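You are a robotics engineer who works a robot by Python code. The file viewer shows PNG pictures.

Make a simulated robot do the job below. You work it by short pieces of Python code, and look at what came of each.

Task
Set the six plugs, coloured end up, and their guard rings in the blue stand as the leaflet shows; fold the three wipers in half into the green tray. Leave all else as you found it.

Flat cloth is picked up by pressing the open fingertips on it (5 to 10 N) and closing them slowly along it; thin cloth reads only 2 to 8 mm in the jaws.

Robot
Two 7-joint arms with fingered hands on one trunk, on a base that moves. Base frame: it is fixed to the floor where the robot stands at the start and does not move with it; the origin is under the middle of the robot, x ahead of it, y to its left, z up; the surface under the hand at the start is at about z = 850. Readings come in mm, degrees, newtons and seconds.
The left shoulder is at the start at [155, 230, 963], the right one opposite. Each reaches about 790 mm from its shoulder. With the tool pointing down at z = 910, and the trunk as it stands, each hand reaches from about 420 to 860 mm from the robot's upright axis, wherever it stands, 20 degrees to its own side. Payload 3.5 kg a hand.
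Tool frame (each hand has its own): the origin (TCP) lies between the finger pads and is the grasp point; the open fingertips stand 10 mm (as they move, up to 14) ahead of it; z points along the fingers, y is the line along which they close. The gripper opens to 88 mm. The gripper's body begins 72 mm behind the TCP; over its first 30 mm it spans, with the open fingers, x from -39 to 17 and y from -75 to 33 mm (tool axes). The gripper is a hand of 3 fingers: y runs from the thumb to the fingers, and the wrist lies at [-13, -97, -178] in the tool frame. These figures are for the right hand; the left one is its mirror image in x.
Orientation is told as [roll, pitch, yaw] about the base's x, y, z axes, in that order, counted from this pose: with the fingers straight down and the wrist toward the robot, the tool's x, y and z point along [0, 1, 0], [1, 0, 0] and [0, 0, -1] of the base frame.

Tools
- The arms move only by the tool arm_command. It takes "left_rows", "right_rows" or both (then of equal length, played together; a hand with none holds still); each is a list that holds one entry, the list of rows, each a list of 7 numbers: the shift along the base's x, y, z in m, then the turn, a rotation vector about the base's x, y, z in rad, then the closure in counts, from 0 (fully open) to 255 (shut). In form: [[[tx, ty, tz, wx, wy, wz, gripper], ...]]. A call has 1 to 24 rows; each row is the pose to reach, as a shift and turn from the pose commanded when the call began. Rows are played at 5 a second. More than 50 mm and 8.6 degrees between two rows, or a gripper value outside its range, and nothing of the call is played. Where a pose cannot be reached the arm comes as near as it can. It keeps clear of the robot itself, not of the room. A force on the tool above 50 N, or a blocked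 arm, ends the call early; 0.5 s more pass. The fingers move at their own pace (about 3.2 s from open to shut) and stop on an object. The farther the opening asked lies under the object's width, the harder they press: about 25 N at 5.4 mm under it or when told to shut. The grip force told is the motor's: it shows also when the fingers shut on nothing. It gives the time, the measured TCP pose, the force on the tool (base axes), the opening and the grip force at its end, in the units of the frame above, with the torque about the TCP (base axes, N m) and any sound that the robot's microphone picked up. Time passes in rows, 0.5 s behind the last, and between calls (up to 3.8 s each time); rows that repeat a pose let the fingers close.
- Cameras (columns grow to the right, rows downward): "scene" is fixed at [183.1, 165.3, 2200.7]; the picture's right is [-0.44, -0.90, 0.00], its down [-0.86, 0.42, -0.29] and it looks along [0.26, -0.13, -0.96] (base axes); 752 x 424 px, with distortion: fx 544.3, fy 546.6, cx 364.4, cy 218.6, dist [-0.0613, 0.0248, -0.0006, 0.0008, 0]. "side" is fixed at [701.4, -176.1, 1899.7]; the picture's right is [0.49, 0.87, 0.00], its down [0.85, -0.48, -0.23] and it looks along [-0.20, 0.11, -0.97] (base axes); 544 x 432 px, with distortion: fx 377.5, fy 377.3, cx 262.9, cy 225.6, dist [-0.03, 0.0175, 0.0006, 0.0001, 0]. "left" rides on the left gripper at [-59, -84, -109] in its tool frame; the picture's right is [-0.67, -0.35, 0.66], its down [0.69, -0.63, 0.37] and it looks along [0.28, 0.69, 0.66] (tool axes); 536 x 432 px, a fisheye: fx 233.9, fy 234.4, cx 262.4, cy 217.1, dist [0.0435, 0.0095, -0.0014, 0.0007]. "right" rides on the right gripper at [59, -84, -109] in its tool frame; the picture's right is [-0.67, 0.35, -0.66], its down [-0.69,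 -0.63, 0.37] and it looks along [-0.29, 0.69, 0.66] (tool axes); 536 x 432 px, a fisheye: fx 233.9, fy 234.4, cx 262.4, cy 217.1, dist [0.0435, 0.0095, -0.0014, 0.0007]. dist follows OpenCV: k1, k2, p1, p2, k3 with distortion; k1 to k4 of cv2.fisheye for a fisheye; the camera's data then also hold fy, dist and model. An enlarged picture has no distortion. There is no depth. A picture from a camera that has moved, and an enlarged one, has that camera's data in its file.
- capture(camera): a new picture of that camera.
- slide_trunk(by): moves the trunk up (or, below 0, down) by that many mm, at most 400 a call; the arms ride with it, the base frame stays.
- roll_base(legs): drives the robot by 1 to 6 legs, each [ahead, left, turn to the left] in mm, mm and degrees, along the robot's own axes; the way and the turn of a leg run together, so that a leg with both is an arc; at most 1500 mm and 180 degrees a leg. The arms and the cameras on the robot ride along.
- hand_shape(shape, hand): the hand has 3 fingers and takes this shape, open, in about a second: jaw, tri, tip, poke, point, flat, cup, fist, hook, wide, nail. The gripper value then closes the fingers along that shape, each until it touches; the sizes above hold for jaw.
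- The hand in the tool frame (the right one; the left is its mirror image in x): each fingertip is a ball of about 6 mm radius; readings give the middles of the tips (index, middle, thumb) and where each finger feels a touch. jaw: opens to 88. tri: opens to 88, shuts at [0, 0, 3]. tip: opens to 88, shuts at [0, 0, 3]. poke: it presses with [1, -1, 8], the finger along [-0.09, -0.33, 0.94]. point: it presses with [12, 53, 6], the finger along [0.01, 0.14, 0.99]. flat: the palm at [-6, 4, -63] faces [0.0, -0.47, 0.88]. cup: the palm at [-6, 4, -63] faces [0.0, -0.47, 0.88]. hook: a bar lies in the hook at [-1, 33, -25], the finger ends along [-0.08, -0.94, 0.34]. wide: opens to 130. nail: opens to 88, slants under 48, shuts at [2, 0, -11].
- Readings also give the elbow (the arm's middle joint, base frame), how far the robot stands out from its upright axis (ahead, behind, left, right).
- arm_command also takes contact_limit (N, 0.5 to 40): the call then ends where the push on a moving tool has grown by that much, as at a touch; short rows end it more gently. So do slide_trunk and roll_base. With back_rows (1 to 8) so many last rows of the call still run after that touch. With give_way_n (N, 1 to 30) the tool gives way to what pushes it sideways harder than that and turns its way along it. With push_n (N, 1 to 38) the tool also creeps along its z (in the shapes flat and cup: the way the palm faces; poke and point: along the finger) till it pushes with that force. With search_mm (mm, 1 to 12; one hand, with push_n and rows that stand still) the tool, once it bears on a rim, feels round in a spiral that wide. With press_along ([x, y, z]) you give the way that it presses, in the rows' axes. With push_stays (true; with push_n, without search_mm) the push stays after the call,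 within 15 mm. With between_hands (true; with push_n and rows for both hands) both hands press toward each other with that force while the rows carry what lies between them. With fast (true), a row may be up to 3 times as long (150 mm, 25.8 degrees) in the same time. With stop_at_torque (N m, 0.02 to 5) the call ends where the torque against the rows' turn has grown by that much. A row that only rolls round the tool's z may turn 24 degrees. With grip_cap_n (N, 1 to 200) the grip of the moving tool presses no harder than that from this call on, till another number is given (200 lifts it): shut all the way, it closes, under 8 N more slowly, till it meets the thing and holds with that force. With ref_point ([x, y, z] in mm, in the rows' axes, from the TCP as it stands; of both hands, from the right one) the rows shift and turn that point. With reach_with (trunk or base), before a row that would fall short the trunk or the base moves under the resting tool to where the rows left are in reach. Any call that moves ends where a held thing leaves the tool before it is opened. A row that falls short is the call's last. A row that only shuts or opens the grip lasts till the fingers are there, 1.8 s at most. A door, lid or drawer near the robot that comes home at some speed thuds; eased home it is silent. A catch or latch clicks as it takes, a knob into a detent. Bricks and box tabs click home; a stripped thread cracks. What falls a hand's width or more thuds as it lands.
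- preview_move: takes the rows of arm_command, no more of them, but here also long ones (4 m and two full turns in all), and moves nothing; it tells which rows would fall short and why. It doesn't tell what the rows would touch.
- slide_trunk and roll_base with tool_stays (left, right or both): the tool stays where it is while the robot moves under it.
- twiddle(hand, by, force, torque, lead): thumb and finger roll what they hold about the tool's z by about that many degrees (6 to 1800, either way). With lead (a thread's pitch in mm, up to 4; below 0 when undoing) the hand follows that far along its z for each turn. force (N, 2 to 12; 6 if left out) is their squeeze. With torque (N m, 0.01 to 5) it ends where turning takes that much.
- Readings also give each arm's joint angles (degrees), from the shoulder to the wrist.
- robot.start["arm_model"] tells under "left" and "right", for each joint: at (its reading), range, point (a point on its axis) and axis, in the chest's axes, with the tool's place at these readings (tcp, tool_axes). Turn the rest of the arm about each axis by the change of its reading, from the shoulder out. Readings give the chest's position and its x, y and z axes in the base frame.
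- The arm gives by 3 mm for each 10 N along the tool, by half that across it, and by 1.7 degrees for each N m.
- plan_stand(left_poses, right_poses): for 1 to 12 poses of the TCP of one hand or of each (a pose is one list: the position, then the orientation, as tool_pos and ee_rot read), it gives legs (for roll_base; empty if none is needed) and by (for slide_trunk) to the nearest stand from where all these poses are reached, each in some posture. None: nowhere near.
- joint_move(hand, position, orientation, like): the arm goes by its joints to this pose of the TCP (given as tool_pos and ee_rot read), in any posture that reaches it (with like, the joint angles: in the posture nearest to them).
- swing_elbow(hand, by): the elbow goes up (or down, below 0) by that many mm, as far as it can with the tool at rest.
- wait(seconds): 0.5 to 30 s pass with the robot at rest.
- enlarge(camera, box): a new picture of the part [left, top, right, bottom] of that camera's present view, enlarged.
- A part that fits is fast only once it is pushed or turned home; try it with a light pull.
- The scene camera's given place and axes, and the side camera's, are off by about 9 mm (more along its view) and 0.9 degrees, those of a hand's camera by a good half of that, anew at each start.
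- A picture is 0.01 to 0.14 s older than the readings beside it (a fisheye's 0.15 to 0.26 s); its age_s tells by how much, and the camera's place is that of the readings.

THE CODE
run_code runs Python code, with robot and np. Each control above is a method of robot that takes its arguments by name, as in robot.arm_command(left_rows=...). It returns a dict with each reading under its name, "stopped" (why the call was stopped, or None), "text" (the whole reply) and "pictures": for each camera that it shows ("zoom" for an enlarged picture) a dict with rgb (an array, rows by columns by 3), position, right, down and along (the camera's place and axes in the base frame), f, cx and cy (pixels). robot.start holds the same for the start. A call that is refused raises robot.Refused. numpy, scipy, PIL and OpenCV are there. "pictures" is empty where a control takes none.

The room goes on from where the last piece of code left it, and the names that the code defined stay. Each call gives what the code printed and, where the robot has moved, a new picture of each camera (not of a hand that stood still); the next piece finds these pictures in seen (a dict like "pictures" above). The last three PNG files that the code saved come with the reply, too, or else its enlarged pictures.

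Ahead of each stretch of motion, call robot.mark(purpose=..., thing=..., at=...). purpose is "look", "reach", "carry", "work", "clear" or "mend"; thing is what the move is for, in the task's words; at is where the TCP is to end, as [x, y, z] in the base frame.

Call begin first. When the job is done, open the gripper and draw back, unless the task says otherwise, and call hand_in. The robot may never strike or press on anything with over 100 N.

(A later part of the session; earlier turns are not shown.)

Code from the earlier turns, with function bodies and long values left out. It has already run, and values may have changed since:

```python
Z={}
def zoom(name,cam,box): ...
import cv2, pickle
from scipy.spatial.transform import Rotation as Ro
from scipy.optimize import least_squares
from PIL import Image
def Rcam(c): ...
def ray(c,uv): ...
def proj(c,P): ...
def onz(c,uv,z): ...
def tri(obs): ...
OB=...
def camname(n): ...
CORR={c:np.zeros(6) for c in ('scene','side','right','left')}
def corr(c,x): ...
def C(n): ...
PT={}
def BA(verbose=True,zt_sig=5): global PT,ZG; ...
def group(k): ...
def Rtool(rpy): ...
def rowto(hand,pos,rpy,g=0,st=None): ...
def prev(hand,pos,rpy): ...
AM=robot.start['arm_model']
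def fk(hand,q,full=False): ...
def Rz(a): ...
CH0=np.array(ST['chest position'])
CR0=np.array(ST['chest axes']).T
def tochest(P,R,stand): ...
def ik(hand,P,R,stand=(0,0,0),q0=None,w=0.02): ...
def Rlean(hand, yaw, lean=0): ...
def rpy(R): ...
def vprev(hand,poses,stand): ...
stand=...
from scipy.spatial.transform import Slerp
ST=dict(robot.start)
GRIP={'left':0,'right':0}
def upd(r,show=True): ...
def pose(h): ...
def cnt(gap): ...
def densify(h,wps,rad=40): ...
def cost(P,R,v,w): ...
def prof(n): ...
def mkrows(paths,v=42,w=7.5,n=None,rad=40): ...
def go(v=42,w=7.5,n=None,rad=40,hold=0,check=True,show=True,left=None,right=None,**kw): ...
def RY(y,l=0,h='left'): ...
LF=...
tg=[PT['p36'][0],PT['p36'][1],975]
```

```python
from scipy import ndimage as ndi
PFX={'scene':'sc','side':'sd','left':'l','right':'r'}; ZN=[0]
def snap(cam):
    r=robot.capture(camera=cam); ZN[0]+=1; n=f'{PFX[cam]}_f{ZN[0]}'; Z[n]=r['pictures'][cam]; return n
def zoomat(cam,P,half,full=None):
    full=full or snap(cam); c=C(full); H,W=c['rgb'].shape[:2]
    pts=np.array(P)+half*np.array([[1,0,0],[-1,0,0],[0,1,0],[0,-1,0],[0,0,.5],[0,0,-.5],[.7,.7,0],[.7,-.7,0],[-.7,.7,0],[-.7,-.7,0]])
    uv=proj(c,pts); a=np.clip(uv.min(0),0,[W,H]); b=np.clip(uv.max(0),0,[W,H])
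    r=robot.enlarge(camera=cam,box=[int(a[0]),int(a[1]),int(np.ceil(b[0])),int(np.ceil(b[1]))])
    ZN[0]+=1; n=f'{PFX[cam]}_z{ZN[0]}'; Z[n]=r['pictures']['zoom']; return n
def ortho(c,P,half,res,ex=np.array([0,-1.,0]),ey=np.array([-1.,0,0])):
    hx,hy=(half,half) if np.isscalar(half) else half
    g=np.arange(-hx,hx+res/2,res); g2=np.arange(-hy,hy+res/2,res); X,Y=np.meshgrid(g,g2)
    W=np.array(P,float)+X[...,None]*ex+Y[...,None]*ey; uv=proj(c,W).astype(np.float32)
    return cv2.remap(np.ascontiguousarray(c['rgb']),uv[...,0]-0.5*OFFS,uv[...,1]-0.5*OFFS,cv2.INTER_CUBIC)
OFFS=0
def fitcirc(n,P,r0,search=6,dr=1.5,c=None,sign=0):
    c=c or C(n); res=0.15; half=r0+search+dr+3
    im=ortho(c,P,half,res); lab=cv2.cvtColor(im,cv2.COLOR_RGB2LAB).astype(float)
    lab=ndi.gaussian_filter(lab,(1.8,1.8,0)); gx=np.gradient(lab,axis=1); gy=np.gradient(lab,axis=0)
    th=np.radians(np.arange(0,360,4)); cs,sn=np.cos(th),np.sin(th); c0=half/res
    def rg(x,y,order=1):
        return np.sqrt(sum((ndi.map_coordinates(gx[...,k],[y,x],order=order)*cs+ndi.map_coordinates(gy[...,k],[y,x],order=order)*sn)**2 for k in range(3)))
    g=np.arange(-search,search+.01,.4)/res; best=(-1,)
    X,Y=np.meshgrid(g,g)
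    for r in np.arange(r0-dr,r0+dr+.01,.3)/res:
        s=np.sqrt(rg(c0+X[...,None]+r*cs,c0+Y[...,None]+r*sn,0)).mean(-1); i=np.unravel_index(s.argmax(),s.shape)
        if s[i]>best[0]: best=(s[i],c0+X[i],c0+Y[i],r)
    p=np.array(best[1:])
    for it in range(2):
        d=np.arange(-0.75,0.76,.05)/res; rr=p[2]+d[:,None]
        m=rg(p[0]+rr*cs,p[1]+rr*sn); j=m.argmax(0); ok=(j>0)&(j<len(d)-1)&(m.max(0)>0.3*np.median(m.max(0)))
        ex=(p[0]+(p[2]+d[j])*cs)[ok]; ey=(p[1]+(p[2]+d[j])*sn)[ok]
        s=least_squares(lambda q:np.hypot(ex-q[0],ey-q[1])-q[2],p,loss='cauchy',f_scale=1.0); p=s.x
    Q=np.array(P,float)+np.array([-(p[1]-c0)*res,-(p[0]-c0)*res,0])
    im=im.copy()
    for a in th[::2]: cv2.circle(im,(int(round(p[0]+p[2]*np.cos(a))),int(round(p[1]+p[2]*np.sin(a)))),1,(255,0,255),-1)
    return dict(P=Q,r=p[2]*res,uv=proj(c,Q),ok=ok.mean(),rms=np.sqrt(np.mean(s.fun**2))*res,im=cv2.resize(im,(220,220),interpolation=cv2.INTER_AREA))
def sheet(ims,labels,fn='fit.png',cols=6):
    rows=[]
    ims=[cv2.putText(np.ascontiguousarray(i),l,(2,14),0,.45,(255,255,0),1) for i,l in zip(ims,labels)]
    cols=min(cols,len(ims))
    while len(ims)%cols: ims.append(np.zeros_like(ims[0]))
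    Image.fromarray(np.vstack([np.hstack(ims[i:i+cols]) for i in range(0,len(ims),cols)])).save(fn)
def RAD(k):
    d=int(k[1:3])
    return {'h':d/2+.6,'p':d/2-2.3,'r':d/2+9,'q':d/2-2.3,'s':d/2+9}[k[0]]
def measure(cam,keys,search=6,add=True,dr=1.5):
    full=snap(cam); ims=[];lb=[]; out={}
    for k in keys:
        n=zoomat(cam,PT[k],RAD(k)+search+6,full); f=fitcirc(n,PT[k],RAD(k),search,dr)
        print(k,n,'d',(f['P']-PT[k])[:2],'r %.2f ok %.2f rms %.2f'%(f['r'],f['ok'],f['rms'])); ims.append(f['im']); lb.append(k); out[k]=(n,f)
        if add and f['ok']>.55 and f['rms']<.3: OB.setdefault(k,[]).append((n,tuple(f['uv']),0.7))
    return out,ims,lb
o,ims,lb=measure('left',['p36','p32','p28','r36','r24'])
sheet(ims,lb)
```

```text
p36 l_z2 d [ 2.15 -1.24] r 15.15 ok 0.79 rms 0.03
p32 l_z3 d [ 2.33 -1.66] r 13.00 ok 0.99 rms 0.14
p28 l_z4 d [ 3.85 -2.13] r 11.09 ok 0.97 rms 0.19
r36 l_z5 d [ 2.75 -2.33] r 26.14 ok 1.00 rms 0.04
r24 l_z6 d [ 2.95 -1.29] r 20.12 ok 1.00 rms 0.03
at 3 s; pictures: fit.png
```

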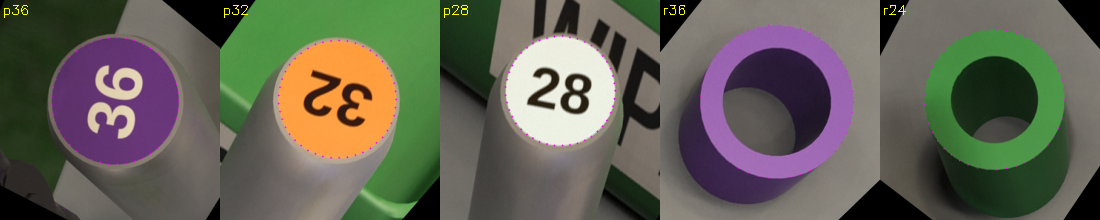

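```python
def RAD(k):
    d=int(k[1:3])
    return {'h':d/2+.4,'p':d/2-2.9 if d>20 else d/2-2.2,'r':d/2+8.2,'q':d/2-2.9 if d>20 else d/2-2.2,'s':d/2+8.2}[k[0]]
BA(False)
ims=[];lb=[]
for k in OB:
    if k[0] not in 'hpr': continue
    new=[]
    for ob in OB[k]:
        n,uv=ob[:2]
        if '_z' in n: new.append(ob); continue
        P=onz(C(n),uv,PT[k][2]); f=fitcirc(n,P,RAD(k),2,1.2)
        mmpx=np.linalg.norm(P-C(n)['position'])/C(n)['f']; inc=-ray(C(n),uv)[2]
        good=f['ok']>.7 and f['rms']<.25 and inc>.45
        print(k,n,(f['uv']-uv).round(1),'r %.2f ok %.2f rms %.2f inc %.2f'%(f['r'],f['ok'],f['rms'],inc),good)
        new.append((n,tuple(f['uv']),0.5) if good else (n,tuple(np.array(uv)-.5),1.5))
    OB[k]=new
for k in OB:
    if k[0] in 'ct': OB[k]=[(o[0],tuple(np.array(o[1])-.5),1.7) for o in OB[k]]
OB['ty4']=OB['ty4'][:1]+[('sd_wip',(487,121.5),8)]
BA()
```

```text
h28 sc_stand [-0.3  0. ] r 14.38 ok 1.00 rms 0.07 inc 0.92 True
h28 sd_stand [-0.3 -0.2] r 14.37 ok 1.00 rms 0.07 inc 1.00 True
h28 r_stand [ 0.1 -0.3] r 14.28 ok 1.00 rms 0.06 inc 0.75 True
h28 l_stand [-1.3 -0.5] r 13.81 ok 0.90 rms 0.28 inc 0.53 False
h28 l_back [-1.3  0.3] r 14.09 ok 1.00 rms 0.09 inc 0.53 True
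h32 sc_stand [-0.5 -0.2] r 16.35 ok 1.00 rms 0.07 inc 0.92 True
h32 sd_stand [-0.4  0.1] r 16.36 ok 1.00 rms 0.07 inc 1.00 True
h32 r_stand [ 0.1 -0.3] r 16.27 ok 1.00 rms 0.08 inc 0.80 True
h32 l_stand [-1.3 -0.6] r 15.93 ok 0.94 rms 0.23 inc 0.51 True
h36 sc_stand [-0.5 -0.1] r 18.33 ok 1.00 rms 0.08 inc 0.91 True
h36 sd_stand [-0.1 -0.1] r 18.33 ok 1.00 rms 0.08 inc 0.99 True
h36 r_stand [ 0.  -0.6] r 18.25 ok 1.00 rms 0.10 inc 0.82 True
h36 l_stand [-2.1  0.2] r 17.83 ok 1.00 rms 0.22 inc 0.48 True
h16 sc_stand [-0.5 -0.3] r 8.45 ok 1.00 rms 0.05 inc 0.94 True
h16 sd_stand [-0.3 -0.2] r 8.42 ok 1.00 rms 0.06 inc 0.99 True
h16 r_stand [ 0.2 -0.3] r 8.37 ok 1.00 rms 0.07 inc 0.83 True
h16 l_stand [-0.9 -0.7] r 7.97 ok 1.00 rms 0.26 inc 0.62 False
h16 l_back [-0.7 -0.1] r 8.22 ok 1.00 rms 0.08 inc 0.62 True
h20 sc_stand [-0.4 -0.3] r 10.44 ok 1.00 rms 0.06 inc 0.94 True
h20 sd_stand [-0.4 -0.1] r 10.41 ok 0.96 rms 0.06 inc 0.99 True
h20 r_stand [ 0.2 -0.4] r 10.38 ok 1.00 rms 0.05 inc 0.89 True
h20 l_stand [-1.4 -0. ] r 10.01 ok 1.00 rms 0.16 inc 0.59 True
h24 sc_stand [-0.3 -0.3] r 12.40 ok 1.00 rms 0.06 inc 0.93 True
h24 sd_stand [-0.4 -0.4] r 12.38 ok 1.00 rms 0.06 inc 0.99 True
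h24 r_stand [-0.  -0.4] r 12.38 ok 1.00 rms 0.06 inc 0.92 True
h24 l_stand [-1.8  0.1] r 12.06 ok 1.00 rms 0.15 inc 0.54 True
p36 sc_left [0.3 0.5] r 15.98 ok 1.00 rms 0.04 inc 0.95 True
p36 sd_left [-0.1 -0.7] r 14.75 ok 1.00 rms 0.04 inc 0.83 True
p36 l_left [-0.3 -0.7] r 16.22 ok 0.69 rms 0.23 inc 0.46 False
p32 sc_left [-0.2  0.3] r 13.99 ok 1.00 rms 0.06 inc 0.94 True
p32 sd_left [-0.4 -0.2] r 14.08 ok 1.00 rms 0.06 inc 0.91 True
p28 sc_left [-0.5 -0.3] r 11.99 ok 1.00 rms 0.06 inc 0.93 True
p28 sd_left [-0.7 -0.4] r 11.99 ok 1.00 rms 0.06 inc 0.89 True
p24 sc_right [-0.1 -0.5] r 8.91 ok 0.94 rms 0.06 inc 0.86 True
p24 sd_right [-0.3 -0.6] r 10.09 ok 1.00 rms 0.04 inc 0.95 True
p24 r_right [-0.7 -0.4] r 9.97 ok 0.76 rms 0.14 inc 0.58 True
p20 sc_back [-0.3  0.5] r 7.99 ok 0.87 rms 0.07 inc 0.87 True
p20 sd_back [-0.6 -0.6] r 8.08 ok 1.00 rms 0.04 inc 0.99 True
p20 r_stand [ 1.1 -0.8] r 7.42 ok 0.96 rms 0.29 inc 0.51 False
p20 l_back [-0.7  0. ] r 7.47 ok 0.94 rms 0.21 inc 0.33 False
p16 sc_back [-1.  -1.2] r 5.48 ok 0.98 rms 0.26 inc 0.84 False
p16 sd_back [-0.6 -0.3] r 6.06 ok 1.00 rms 0.03 inc 0.97 True
p16 r_stand [-0.  -1.3] r 6.51 ok 0.63 rms 0.34 inc 0.43 False
p16 l_back [-0.9 -0.5] r 6.46 ok 0.61 rms 0.36 inc 0.31 False
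r36 sc_left [-1.  -0.4] r 25.92 ok 1.00 rms 0.06 inc 0.96 True
r36 sd_left [-0.5 -0.8] r 25.96 ok 1.00 rms 0.07 inc 0.90 True
r24 sc_left [-1.1 -0.5] r 19.96 ok 1.00 rms 0.06 inc 0.94 True
r24 sd_left [-0.5 -0.4] r 19.99 ok 1.00 rms 0.07 inc 0.86 True
r20 sc_back [-0.5 -0.4] r 17.95 ok 1.00 rms 0.06 inc 0.88 True
r20 sd_back [-0.8 -0.7] r 18.01 ok 1.00 rms 0.04 inc 0.98 True
r20 r_stand [0.3 0. ] r 18.06 ok 1.00 rms 0.14 inc 0.53 True
r20 l_back [-1.3  1.4] r 18.14 ok 0.99 rms 0.20 inc 0.40 False
r16 sc_back [-0.8 -0.4] r 15.93 ok 1.00 rms 0.05 inc 0.90 True
r16 sd_back [-0.5 -0.5] r 16.02 ok 1.00 rms 0.05 inc 0.99 True
r16 r_stand [ 0.3 -0.4] r 15.93 ok 0.98 rms 0.17 inc 0.61 True
r16 l_back [-1.1 -0.4] r 15.91 ok 0.96 rms 0.13 inc 0.45 True
r32 sc_right [-0.  -2.3] r 23.96 ok 0.84 rms 0.14 inc 0.92 True
r32 sd_right [-0.4 -0.8] r 24.04 ok 1.00 rms 0.05 inc 0.95 True
r32 r_right [ 1.5 -3.1] r 24.03 ok 1.00 rms 0.04 inc 0.84 True
r28 sc_right [-1.  -0.4] r 21.94 ok 0.58 rms 0.15 inc 0.89 False
r28 sd_right [-0.6 -0.6] r 22.07 ok 1.00 rms 0.06 inc 0.98 True
r28 l_stand [-5.6  3.8] r 22.04 ok 0.98 rms 0.19 inc 0.42 False
r28 r_right [ 0.3 -0.3] r 21.92 ok 0.77 rms 0.06 inc 0.74 True
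scene [ 1.6  -2.66  3.12 -0.44 -0.06 -0.92]
side [-7.49  5.62 -4.95  0.43 -0.47 -0.25]
right [-2.21 -5.63 -3.13  0.26 -0.2   0.16]
left [ 3.05  2.29  1.35 -0.04  0.45 -0.2 ]
{'s': np.float64(885.9465238097295), 'p': np.float64(486.69276969402074), 'r': np.float64(800.4553250306601), 't': np.float64(857.5374966249987)} cost 22.085337743831285
h28 [669.83 -99.07 885.93] sd [3.22 2.6  2.69] {'sc_stand': 0.0, 'sd_stand': 0.0, 'r_stand': 0.1, 'l_stand': 1.3, 'l_back': 0.2}
h32 [ 642.72 -168.58  885.96] sd [3.23 2.61 2.69] {'sc_stand': 0.0, 'sd_stand': 0.0, 'r_stand': 0.0, 'l_stand': 0.3}
h36 [ 612.68 -245.47  885.93] sd [3.25 2.64 2.69] {'sc_stand': 0.1, 'sd_stand': 0.1, 'r_stand': 0.2, 'l_stand': 0.8}
h16 [597.5  -70.81 885.94] sd [3.12 2.53 2.68] {'sc_stand': 0.0, 'sd_stand': 0.1, 'r_stand': 0.1, 'l_stand': 0.5, 'l_back': 0.3}
h20 [ 570.36 -140.33  885.98] sd [3.14 2.54 2.68] {'sc_stand': 0.0, 'sd_stand': 0.0, 'r_stand': 0.0, 'l_stand': 0.3}
h24 [ 540.32 -217.26  885.95] sd [3.17 2.56 2.68] {'sc_stand': 0.0, 'sd_stand': 0.1, 'r_stand': 0.2, 'l_stand': 0.4}
cBL [721.19 -71.54 885.96] sd [3.3  2.68 2.69] {'sc_stand': 0.1, 'sd_stand': 0.5, 'r_stand': 1.7}
cFL [573.21 -13.08 885.93] sd [3.09 2.53 2.69] {'sc_stand': 0.2, 'sd_stand': 0.3, 'r_stand': 0.7}
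cFR [ 483.07 -245.    885.95] sd [3.15 2.57 2.69] {'sc_stand': 0.2, 'r_stand': 1.0, 'r_right': 0.5}
cBR [ 630.42 -302.31  885.94] sd [3.37 2.75 2.69] {'sd_stand': 0.4, 'r_stand': 1.2}
p36 [516.53 431.35 940.29] sd [2.84 2.4  2.76] {'sc_left': 0.0, 'sd_left': 0.1, 'l_left': 0.5, 'l_z2': 0.1}
p32 [632.68 241.29 937.2 ] sd [2.95 2.49 2.61] {'sc_left': 0.0, 'sd_left': 0.1, 'l_z3': 0.0}
p28 [644.21 315.07 933.94] sd [2.96 2.5  2.64] {'sc_left': 0.1, 'sd_left': 0.1, 'l_z4': 0.1}
p24 [ 581.97 -467.07  931.31] sd [3.36 2.75 2.8 ] {'sc_right': 0.1, 'sd_right': 0.0, 'r_right': 0.3}
p20 [ 847.35 -156.49  927.02] sd [3.36 2.77 2.81] {'sc_back': 0.0, 'sd_back': 0.0, 'r_stand': 1.2, 'l_back': 0.3}
p16 [954.88 -89.41 923.27] sd [3.47 2.87 2.94] {'sc_back': 0.5, 'sd_back': 0.1, 'r_stand': 0.9, 'l_back': 0.3}
r36 [541.18 269.57 880.63] sd [2.94 2.43 2.68] {'sc_left': 0.1, 'sd_left': 0.0, 'l_z5': 0.1}
r24 [582.63 398.59 880.44] sd [2.97 2.49 2.77] {'sc_left': 0.0, 'sd_left': 0.0, 'l_z6': 0.0}
r20 [879.42 -59.69 880.22] sd [3.41 2.8  2.85] {'sc_back': 0.1, 'sd_back': 0.1, 'r_stand': 0.2, 'l_back': 1.3}
r16 [798.76 -72.99 879.72] sd [3.33 2.72 2.77] {'sc_back': 0.1, 'sd_back': 0.0, 'r_stand': 0.3, 'l_back': 0.2}
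r32 [ 438.45 -357.36  880.98] sd [3.22 2.62 2.79] {'sc_right': 0.1, 'sd_right': 0.1, 'r_right': 0.3}
r28 [ 600.   -368.46  881.53] sd [3.35 2.71 2.75] {'sc_right': 0.0, 'sd_right': 0.3, 'l_stand': 6.1, 'r_right': 0.4}
ty1 [592.5  149.6  857.45] sd [3.11 2.56 2.87] {'sc_left': 0.3, 'sd_left': 0.3, 'l_left': 0.1}
ty2 [502.02 -81.62 857.85] sd [3.12 2.51 2.86] {'sd_stand': 0.4, 'r_stand': 0.3, 'l_stand': 0.5}
tb1 [ 491.57 -120.2   857.54] sd [3.13 2.52 2.85] {'sd_stand': 0.3, 'r_stand': 0.5, 'l_stand': 0.6}
tb2 [ 393.53 -347.75  858.08] sd [3.24 2.72 3.02] {'sd_right': 0.8, 'r_right': 0.4}
tr1 [ 384.66 -376.4   857.29] sd [3.25 2.71 2.93] {'sd_right': 0.1, 'r_right': 0.3, 'sc_right': 0.3}
ty4 [359.08 243.   857.51] sd [2.89 2.81 3.16] {'l_left': 0.0, 'sd_wip': 6.5}
tLf [ 737.24 -170.36  858.95] sd [3.45 2.78 2.96] {'sc_back': 0.4, 'r_stand': 0.3, 'l_back': 0.8}
at 3 s; pictures: none, as the robot has not moved
```

```python
def tcp_for(h,P,R,off=None):
    off=np.array([1.5 if h=='left' else -1.5,0,0]) if off is None else np.array(off)
    return np.array(P,float)-R@off
def grip(h,g,rows=1,show=True,**kw):
    r=robot.arm_command(**{h+'_rows':[[[0,0,0,0,0,0,int(g)]]*rows]},**kw); GRIP[h]=int(g); return upd(r,show)
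def centre_from_tips(h,D):
    T=np.array(ST[h+'_fingertips']); 
    s=least_squares(lambda p:np.hypot(T[:,0]-p[0],T[:,1]-p[1])-p[2],[0,0,D/2+6]); return s.x
R=RY(5); tg=tcp_for('left',[*PT['p36'][:2],922],R)
r=go(left=[(tg+[0,0,30],R,cnt(58)),(tg,R,cnt(52))],v=20,show=False)
r=grip('left',255,2)
print(centre_from_tips('left',36))
```

```text
time: 6.8
left_tool_pos: [516.7, 429.1, 922.6]
left_ee_rot: [-0.3, 0.2, 5.0]
left_force: [1.2, 0.6, 0.8]
left_mean force: [0.91, 1.25, -0.13]
left_torque: [-0.25, 0.19, -0.13]
left_finger_gap: 17.2
left_finger_force: 11.7
left_fingertips: [[-4.9, 10.9, 1.2], [8.4, 17.1, 1.2], [-0.4, 2.4, -2.8]]
left_joint angles: [111.7, 121.3, -71.0, 116.0, 117.9, -79.3, 53.1]
right_tool_pos: [513.1, -230.6, 1062.6]
right_ee_rot: [0.0, 0.1, 0.0]
right_force: [1.6, 0.4, 0.4]
right_mean force: [0.91, -0.29, -0.32]
right_torque: [-0.09, 0.1, -0.05]
right_finger_gap: 87.7
right_finger_force: 0.1
right_fingertips: [[4.8, 49.5, 1.4], [-9.5, 50.0, 3.2], [0.3, -50.5, 1.2]]
right_joint angles: [159.0, 89.3, -88.8, 111.1, -115.1, 111.0, -161.1]
left joints allow a turn about the tool's z of: [60.0, -70.0]
robot x, y, heading: [1.3, 1.3, 0.2]
chest position: [97.8, 0.3, 950.7]
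[3.63 9.97 8.58]
at 7 s; pictures: scene, left, side
```

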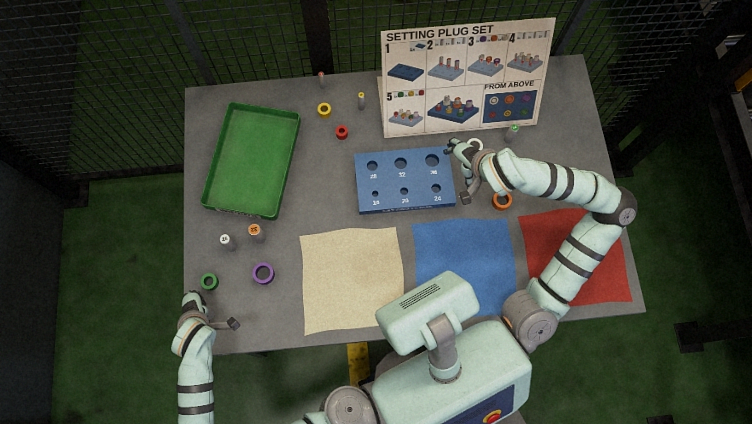

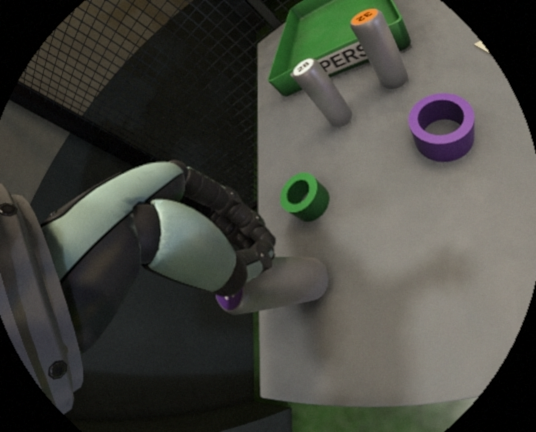

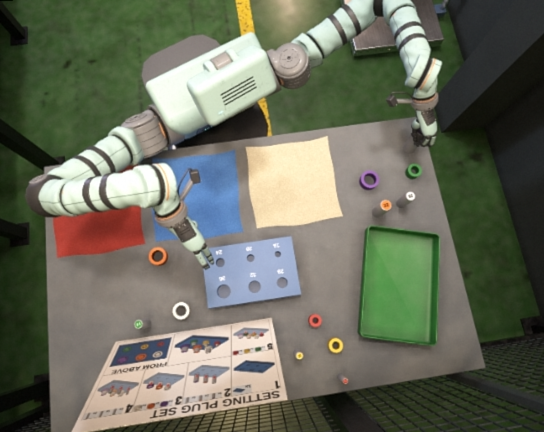

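```python
print(r['text'])
zoom('l_m1','left',[190,190,360,340])
zoom('sd_m1','side',[390,90,460,170])
zoom('sc_m1','scene',[160,275,240,345])
```

```text
time: 6.8
left_tool_pos: [516.7, 429.1, 922.6]
left_ee_rot: [-0.3, 0.2, 5.0]
left_force: [1.2, 0.6, 0.8]
left_mean force: [0.91, 1.25, -0.13]
left_torque: [-0.25, 0.19, -0.13]
left_finger_gap: 17.2
left_finger_force: 11.7
left_shape: jaw
left_fingertips: [[-4.9, 10.9, 1.2], [8.4, 17.1, 1.2], [-0.4, 2.4, -2.8]]
left_joint angles: [111.7, 121.3, -71.0, 116.0, 117.9, -79.3, 53.1]
left_elbow: [147.0, 520.0, 1044.1]
right_tool_pos: [513.1, -230.6, 1062.6]
right_ee_rot: [0.0, 0.1, 0.0]
right_force: [1.6, 0.4, 0.4]
right_mean force: [0.91, -0.29, -0.32]
right_torque: [-0.09, 0.1, -0.05]
right_finger_gap: 87.7
right_finger_force: 0.1
right_shape: jaw
right_fingertips: [[4.8, 49.5, 1.4], [-9.5, 50.0, 3.2], [0.3, -50.5, 1.2]]
right_joint angles: [159.0, 89.3, -88.8, 111.1, -115.1, 111.0, -161.1]
right_elbow: [268.0, -461.0, 1122.0]
left joints allow a turn about the tool's z of: [60.0, -70.0]
trunk travel left (down, up): [-53.0, 401.0]
robot x, y, heading: [1.3, 1.3, 0.2]
stands out: [580.0, 250.0, 590.0, 530.0]
chest position: [97.8, 0.3, 950.7]
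chest axes: [[0.9105, -0.0002, -0.4135], [0.0, 1.0, -0.0004], [0.4135, 0.0003, 0.9105]]
at 7 s; pictures: 159_zoom.png, 160_zoom.png, 161_zoom.png
```

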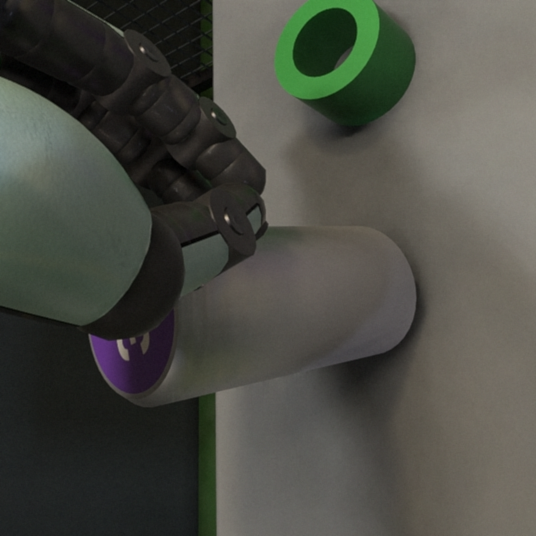

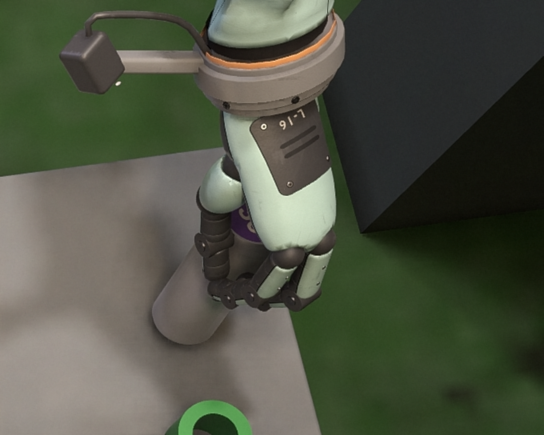

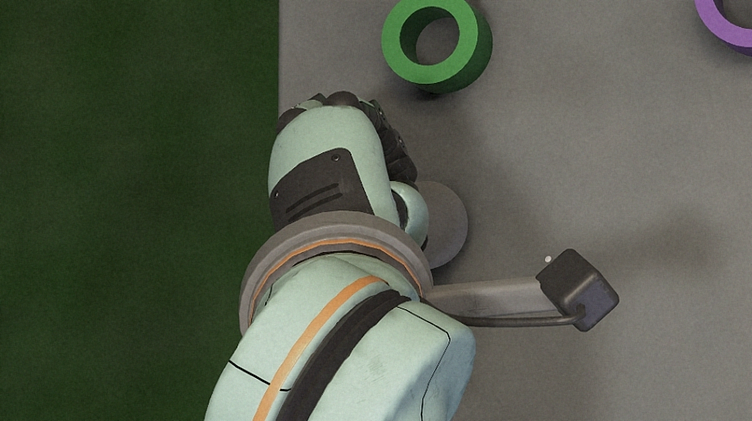

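```python
def circ3(P,a,r,n=72):
    a=np.array(a,float)/np.linalg.norm(a); e1=np.cross(a,[1,0,0]); e1/=np.linalg.norm(e1); e2=np.cross(a,e1)
    t=np.linspace(0,2*np.pi,n)[:,None]; return np.array(P)+r*(np.cos(t)*e1+np.sin(t)*e2)
def cylpts(B,a,r,L,ch=2):
    a=np.array(a,float)/np.linalg.norm(a); B=np.array(B,float)
    return np.vstack([circ3(B,a,r-ch),circ3(B+ch*a,a,r),circ3(B+(L-ch)*a,a,r),circ3(B+L*a,a,r-ch)])
def hull(c,pts): return cv2.convexHull(proj(c,pts).astype(np.float32))
def draw(n,curves=(),hulls=(),pts=(),im=None):
    c=C(n); im=np.ascontiguousarray(c['rgb']).copy() if im is None else im
    for p in curves: cv2.polylines(im,[(proj(c,p)*16).astype(np.int32)],False,(255,255,0),1,cv2.LINE_AA,4)
    for p in hulls: cv2.polylines(im,[(hull(c,p)*16).astype(np.int32)],True,(0,255,255),1,cv2.LINE_AA,4)
    for p in pts: cv2.circle(im,tuple(int(v) for v in proj(c,p).round()),2,(255,0,0),-1)
    return im
sil={'l_m1':[(280,227),(320,226),(360,226),(390,236),(409,262),(416,295),(411,328),(396,348),(340,363),(280,378),(220,393),(150,407),(115,393),(95,362)],
     'sd_m1':[(152,308),(157,330),(175,343),(195,345),(213,335),(162,287),(185,256),(224,318)],
     'sc_m1':[(440,182),(460,197),(468,225),(462,250),(445,266)]}
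def f(x):
    pts=cylpts([x[0],x[1],x[4]],[x[2],x[3],1],18,83); r=[]
    for n,ps in sil.items():
        c=C(n); H=hull(c,pts); mm=np.linalg.norm(pts[0]-c['position'])/c['f']
        r+=[cv2.pointPolygonTest(H,(float(p[0]),float(p[1])),True)*mm for p in ps]
    return np.array(r+[(x[4]-857)/3])
s=least_squares(f,[505,440,0.01,0.01,857],diff_step=None,x_scale=[1,1,.01,.01,1],jac=lambda x:np.array([(f(x+d)-f(x-d))/(2*d.sum()) for d in np.diag([.2,.2,.003,.003,.2])]).T)
print(s.x,s.fun,np.degrees(s.x[2:4]))
P0,R0=pose('left'); tips=[P0+R0@np.array(t) for t in ST['left_fingertips']]; print(tips)
pts=cylpts([s.x[0],s.x[1],s.x[4]],[s.x[2],s.x[3],1],18,83)
for n,fn in zip(sil,'abc'): Image.fromarray(draw(n,hulls=[pts],curves=[circ3(np.array([s.x[0],s.x[1],s.x[4]])+83*np.array([s.x[2],s.x[3],1]),[s.x[2],s.x[3],1],15)],pts=tips)).save(fn+'.png')
```

```text
[515.76 432.02  -0.16   0.22 859.88] [ 0.3   0.01  0.04 -0.16  0.38  0.84  0.37 -0.04  0.33 -0.   -0.33  0.37 -0.03 -0.22  0.72 -0.23 -0.36  0.01 -0.86 -0.98 -0.33  0.06 -0.42 -0.47 -0.11 -0.77
 -0.91  0.96] [-9.15 12.37]
[array([527.98, 425.16, 921.39]), array([533.  , 438.95, 921.3 ]), array([519.13, 428.93, 925.39])]
at 7 s; pictures: a.png, b.png, c.png
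```

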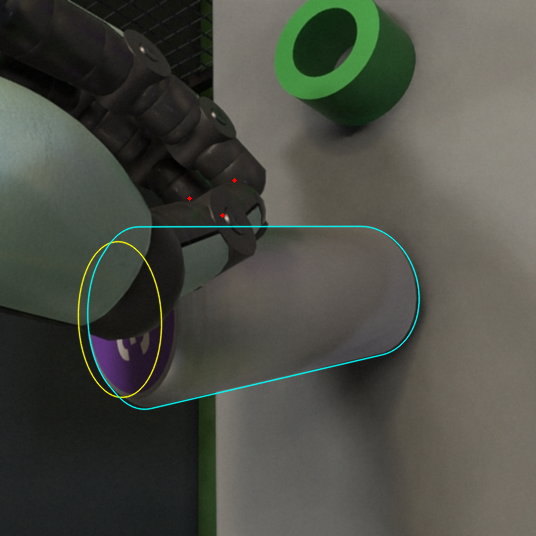

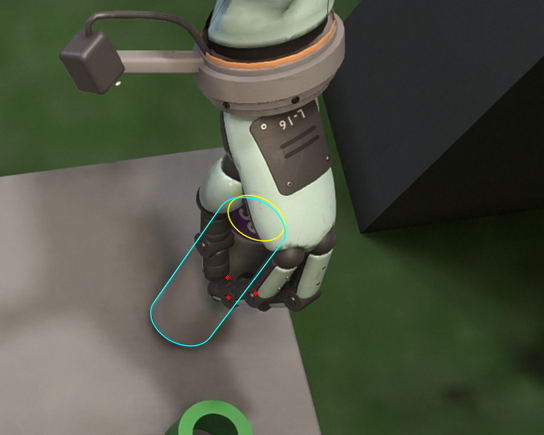

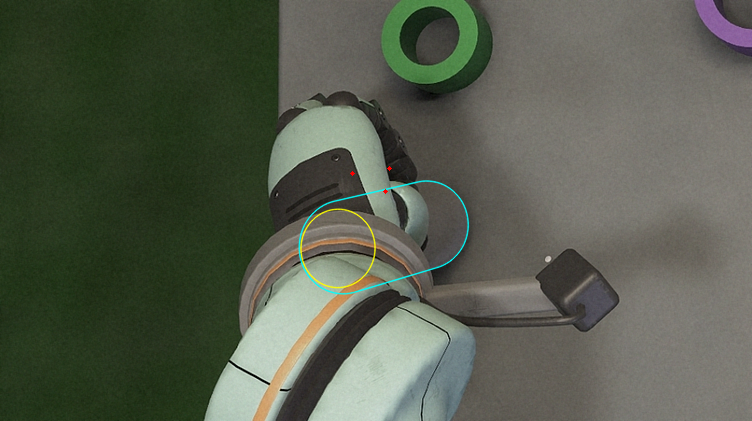

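```python
P0,R0=pose('left'); tg=P0+np.array([15,-28,0])
robot.mark(purpose='mend',thing='purple plug 36',at=list(tg))
r=go(left=[(P0+[12,-17,0],R0,255),(tg,R0,255)],n=12)
zoom('l_m2','left',[170,170,370,370])
```

```text
time: 7.6
left_tool_pos: [517.4, 428.6, 922.9]
left_ee_rot: [-0.3, 0.2, 5.0]
left_force: [0.5, 0.9, 1.2]
left_torque: [-0.25, 0.12, -0.14]
left_finger_gap: 3.2
left_finger_force: 0.0
left_fingertips: [[-5.1, 7.7, 2.5], [8.5, 10.3, 2.5], [-0.1, -4.7, 2.4]]
left_touch: [-, [12.4, 7.3, 5.0], -]
left_joint angles: [111.7, 121.1, -70.9, 115.9, 117.9, -79.4, 53.3]
right_tool_pos: [513.0, -230.5, 1062.7]
right_ee_rot: [0.0, 0.1, 0.0]
right_force: [1.6, 0.3, 0.2]
right_torque: [-0.08, 0.08, -0.04]
right_finger_gap: 87.7
right_finger_force: 0.2
right_fingertips: [[4.8, 49.5, 1.4], [-9.5, 50.0, 3.2], [0.3, -50.5, 1.2]]
right_joint angles: [159.0, 89.3, -88.8, 111.1, -115.1, 111.0, -161.1]
left joints allow a turn about the tool's z of: [60.0, -70.0]
robot x, y, heading: [1.3, 1.3, 0.2]
chest position: [97.8, 0.4, 950.7]
stopped in row 2 (left hand): the held thing left the tool; the commanded pose is now the measured one
at 8 s; pictures: scene, left, side, 164_zoom.png
```

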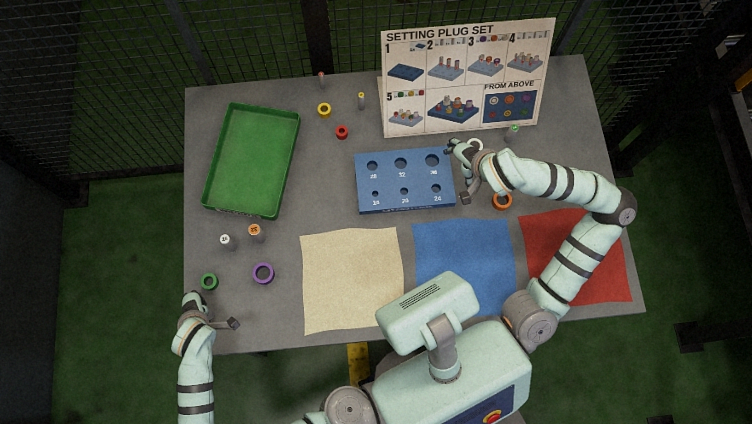

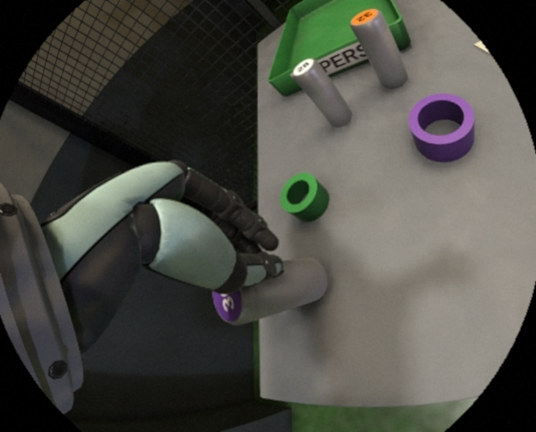

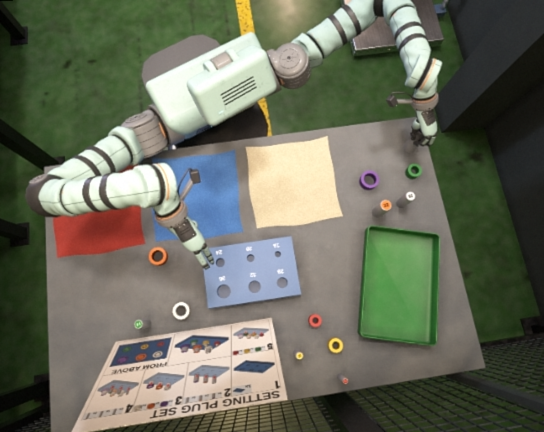

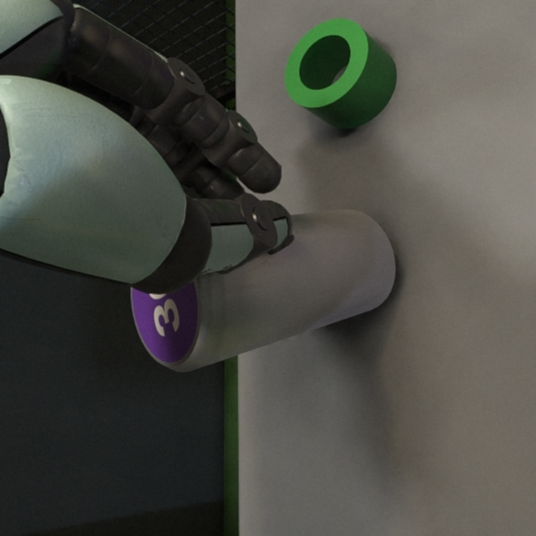

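```python
zoom('sd_m2','side',[390,90,460,170])
zoom('l_m3','left',[190,220,350,350])
zoom('sc_m2','scene',[160,275,240,345])
```

```text
at 8 s; pictures: 166_zoom.png, 167_zoom.png, 168_zoom.png
```

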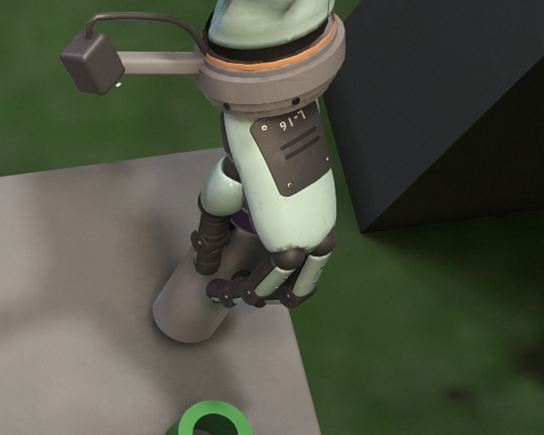

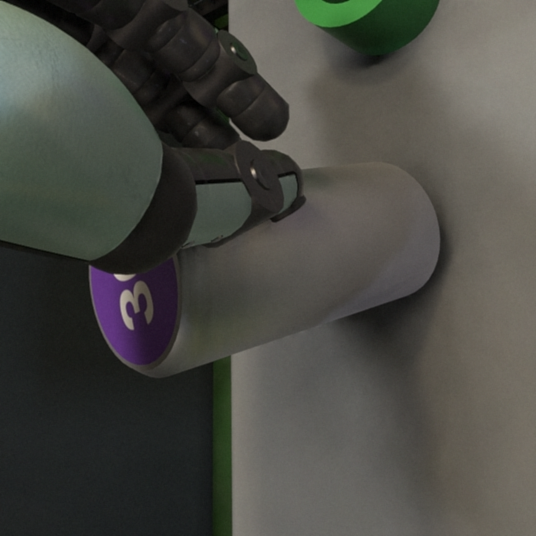

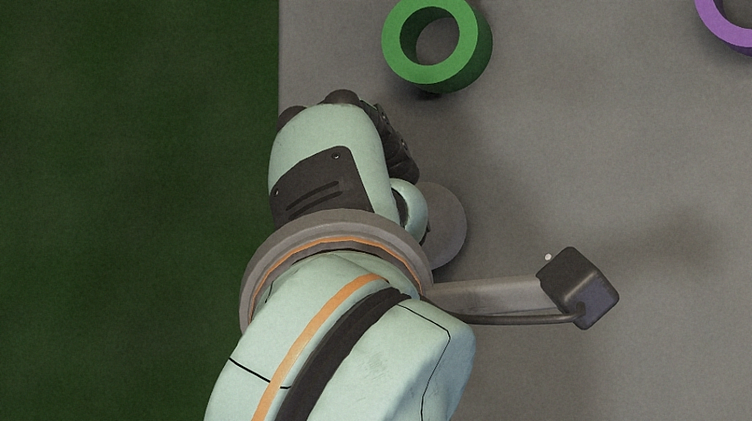

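```python
sil={'l_m3':[(310,168),(345,164),(378,161),(410,175),(432,205),(440,240),(434,270),(415,292),(330,321),(240,351),(190,368),(160,377),(125,367),(100,332),(89,285)],
     'sd_m2':[(152,306),(157,328),(175,341),(195,343),(213,333),(162,285),(185,254),(224,316)],
     'sc_m2':[(440,183),(459,198),(467,226),(461,251),(445,266)]}
def f(x):
    pts=cylpts([x[0],x[1],x[4]],[x[2],x[3],1],18,x[5]); r=[]
    for n,ps in sil.items():
        c=C(n); H=hull(c,pts); mm=np.linalg.norm(pts[0]-c['position'])/c['f']
        r+=[cv2.pointPolygonTest(H,(float(p[0]),float(p[1])),True)*mm for p in ps]
    return np.array(r+[(x[4]-860)/3,(x[5]-84)/2])
s=least_squares(f,[515,432,-.2,.2,860,83],x_scale=[1,1,.01,.01,1,1],jac=lambda x:np.array([(f(x+d)-f(x-d))/(2*d.sum()) for d in np.diag([.2,.2,.003,.003,.2,.2])]).T)
print(s.x,s.fun,np.degrees(np.arctan(np.hypot(*s.x[2:4]))))
P0,R0=pose('left'); tips=[P0+R0@np.array(t) for t in ST['left_fingertips']]; print(tips)
B=np.array([s.x[0],s.x[1],s.x[4]]); a=np.array([s.x[2],s.x[3],1]); a/=np.linalg.norm(a)
print('dist to axis',[np.linalg.norm(np.cross(t-B,a)) for t in tips])
pts=cylpts(B,a,18,s.x[5])
for n,fn in zip(sil,'abc'):
    c=C(n); im=draw(n,hulls=[pts],curves=[circ3(B+s.x[5]*a,a,15)]+[circ3(t,t-c['position'],6) for t in tips],pts=tips)
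    Image.fromarray((255*(im/255)**.6).astype(np.uint8)).resize((im.shape[1]*2,im.shape[0]*2)).save(fn+'.png') if fn!='c' else None
```

```text
[515.78 431.7   -0.2    0.24 861.99  83.67] [ 0.11 -0.26 -0.4   0.46  0.86  0.85  0.83  0.68  0.44  0.13 -0.14  0.02 -0.33 -0.01  0.36  0.17 -0.74 -0.71 -0.03 -0.2  -1.27  0.2   0.26  0.03 -0.07 -0.
 -0.97 -1.32  0.66 -0.16] 17.30669171810786
[array([525.51, 424.18, 920.4 ]), array([526.91, 437.95, 920.32]), array([512.72, 428.08, 920.52])]
dist to axis [np.float64(28.974681478616386), np.float64(23.310524625989824), np.float64(18.765199133387657)]
at 8 s; pictures: a.png, b.png
```

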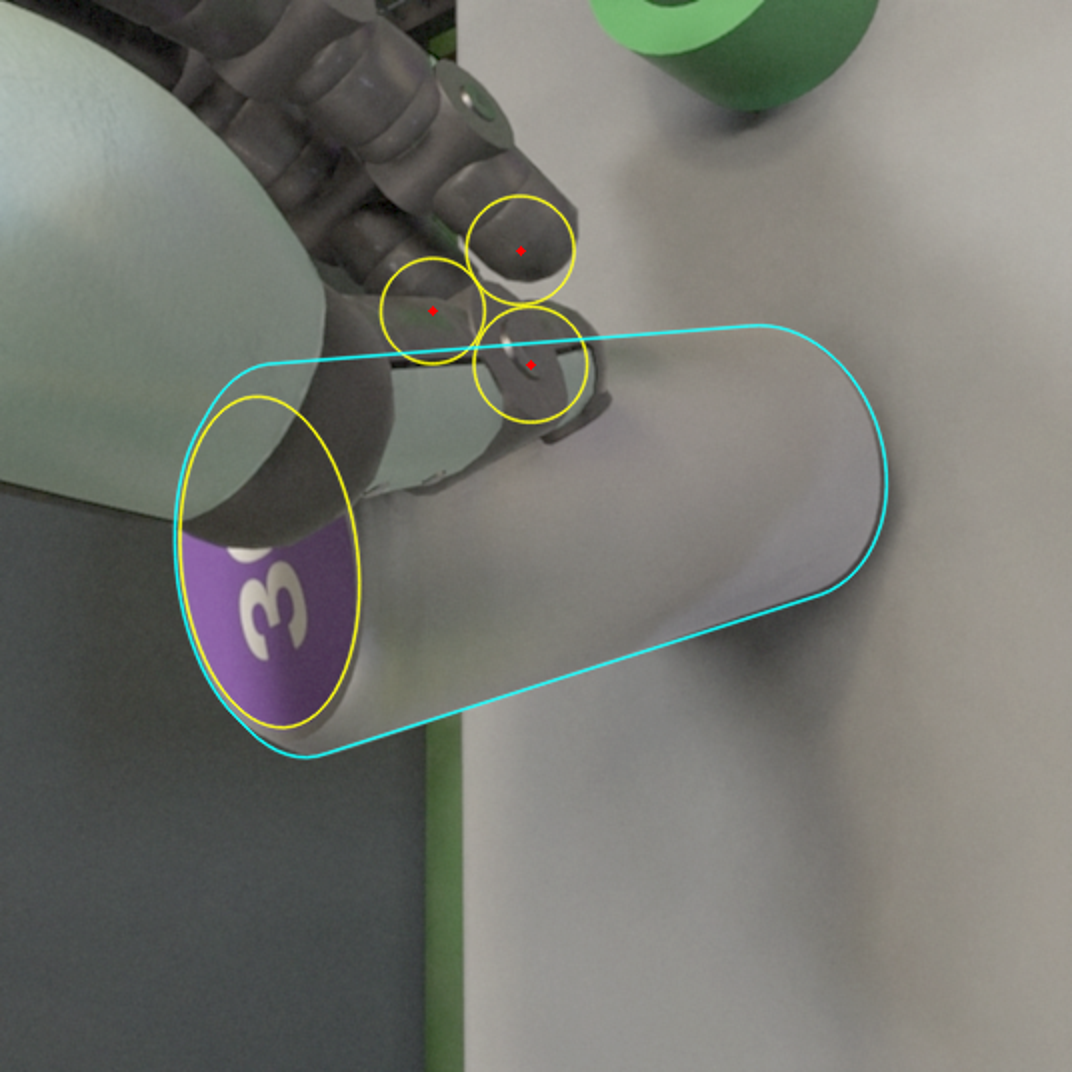

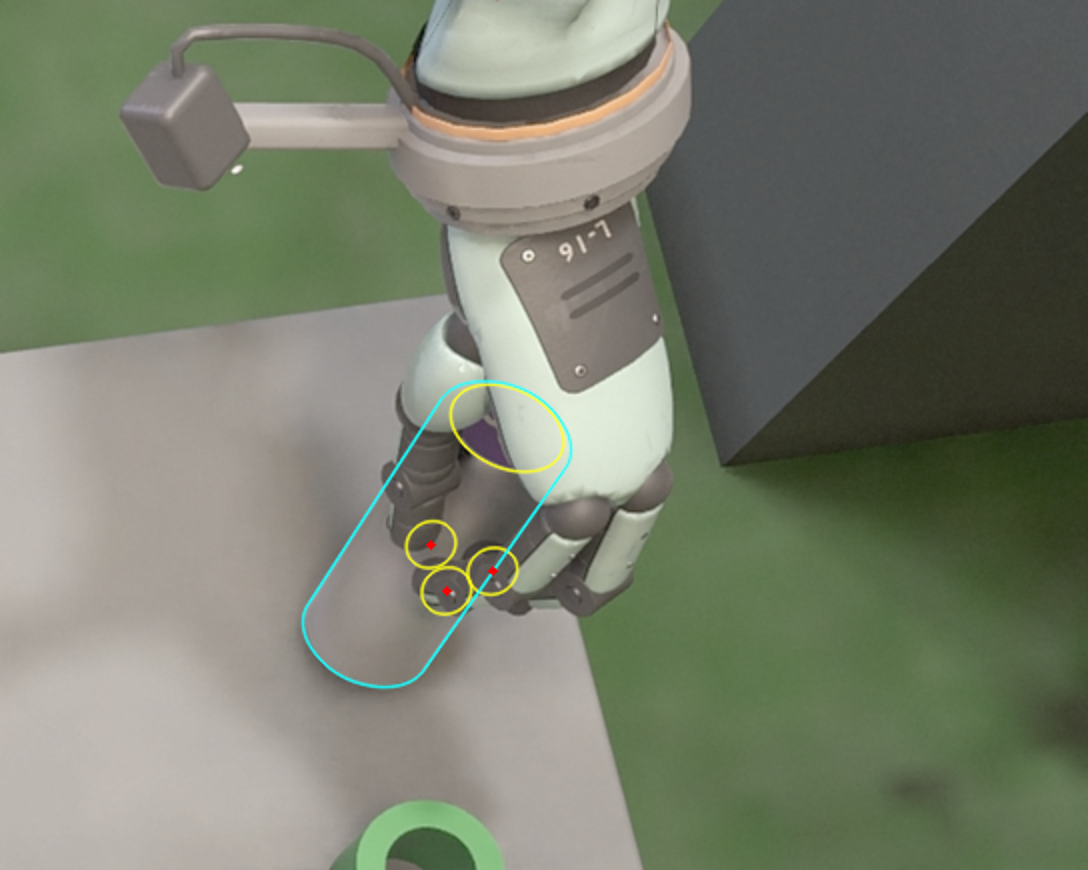

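```python
P0,R0=pose('left'); tg=P0+np.array([16,-30,0])
robot.mark(purpose='mend',thing='purple plug 36',at=list(tg))
r=go(left=[(P0+[13,-17,0],R0,255),(tg,R0,255)],n=12,hold=2)
zoom('l_m4','left',[170,170,370,370])
```

```text
time: 10.6
left_tool_pos: [533.4, 398.7, 922.8]
left_ee_rot: [-0.3, 0.2, 5.0]
left_force: [-1.9, 3.5, 0.5]
left_mean force: [-2.03, 3.48, 0.42]
left_torque: [-0.44, -0.16, -0.17]
left_finger_gap: 0.0
left_finger_force: 3.2
left_fingertips: [[-7.4, 4.2, 2.6], [10.4, 6.1, 3.6], [1.1, 1.4, -0.4]]
left_joint angles: [111.1, 115.9, -68.4, 116.8, 115.7, -82.0, 60.6]
right_tool_pos: [512.9, -230.5, 1062.7]
right_ee_rot: [0.0, 0.1, 0.0]
right_force: [1.0, 0.7, 0.4]
right_mean force: [1.15, 0.64, 0.39]
right_torque: [-0.11, 0.02, -0.06]
right_finger_gap: 87.7
right_finger_force: 0.0
right_fingertips: [[4.8, 49.5, 1.4], [-9.5, 50.0, 3.2], [0.3, -50.5, 1.2]]
right_joint angles: [159.0, 89.3, -88.8, 111.2, -115.1, 111.0, -161.1]
left joints allow a turn about the tool's z of: [60.0, -70.0]
robot x, y, heading: [1.3, 1.3, 0.2]
chest position: [97.8, 0.5, 950.7]
at 11 s; pictures: scene, left, side, 171_zoom.png
```

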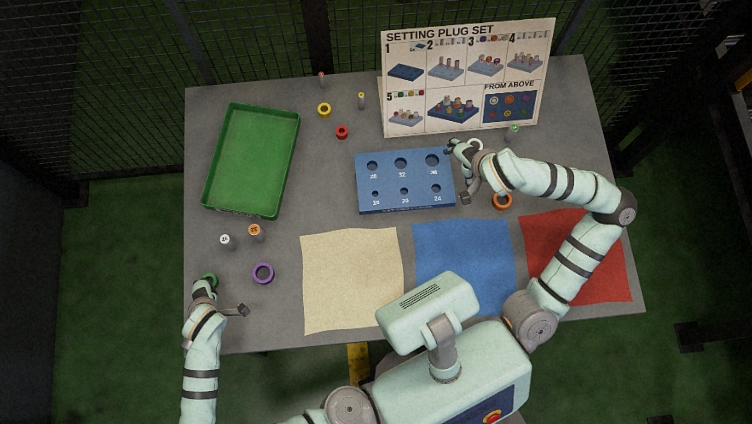

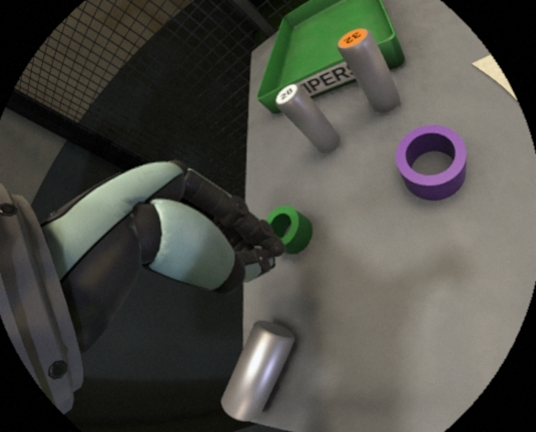

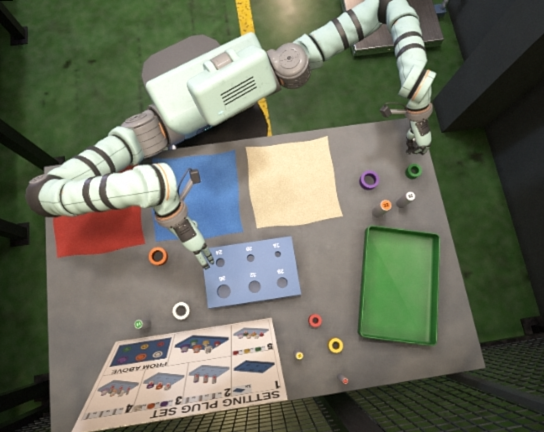

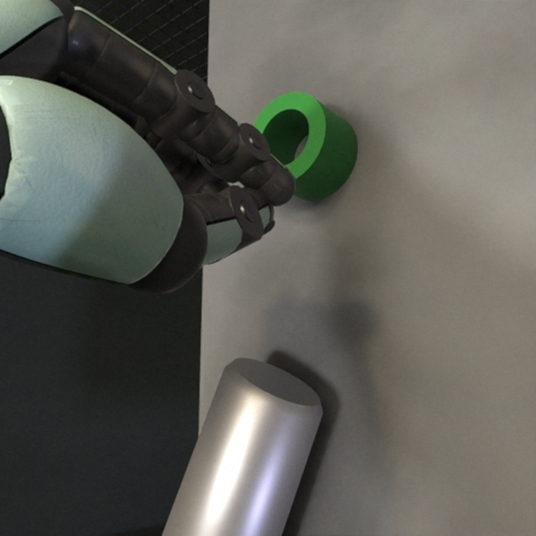

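```python
Z['l_prev']=seen['left']
n1=snap('left'); n2=snap('left')
print(np.abs(Z[n1]['rgb'].astype(int)-Z['l_prev']['rgb'])[310:425,215:300].mean(),np.abs(Z[n1]['rgb'].astype(int)-Z[n2]['rgb'])[310:425,215:300].mean())
zoom('l_m5','left',[190,290,340,432])
zoom('sd_m5','side',[385,95,455,165])
zoom('sc_m5','scene',[160,300,240,370])
print(CORR)
```

```text
3.405831202046036 6.063972719522591
{'scene': array([ 1.6 , -2.66,  3.12, -0.44, -0.06, -0.92]), 'side': array([-7.49,  5.62, -4.95,  0.43, -0.47, -0.25]), 'right': array([-2.21, -5.63, -3.13,  0.26, -0.2 ,  0.16]), 'left': array([ 3.05,  2.29,  1.35, -0.04,  0.45, -0.2 ])}
at 11 s; pictures: 175_zoom.png, 176_zoom.png, 177_zoom.png
```

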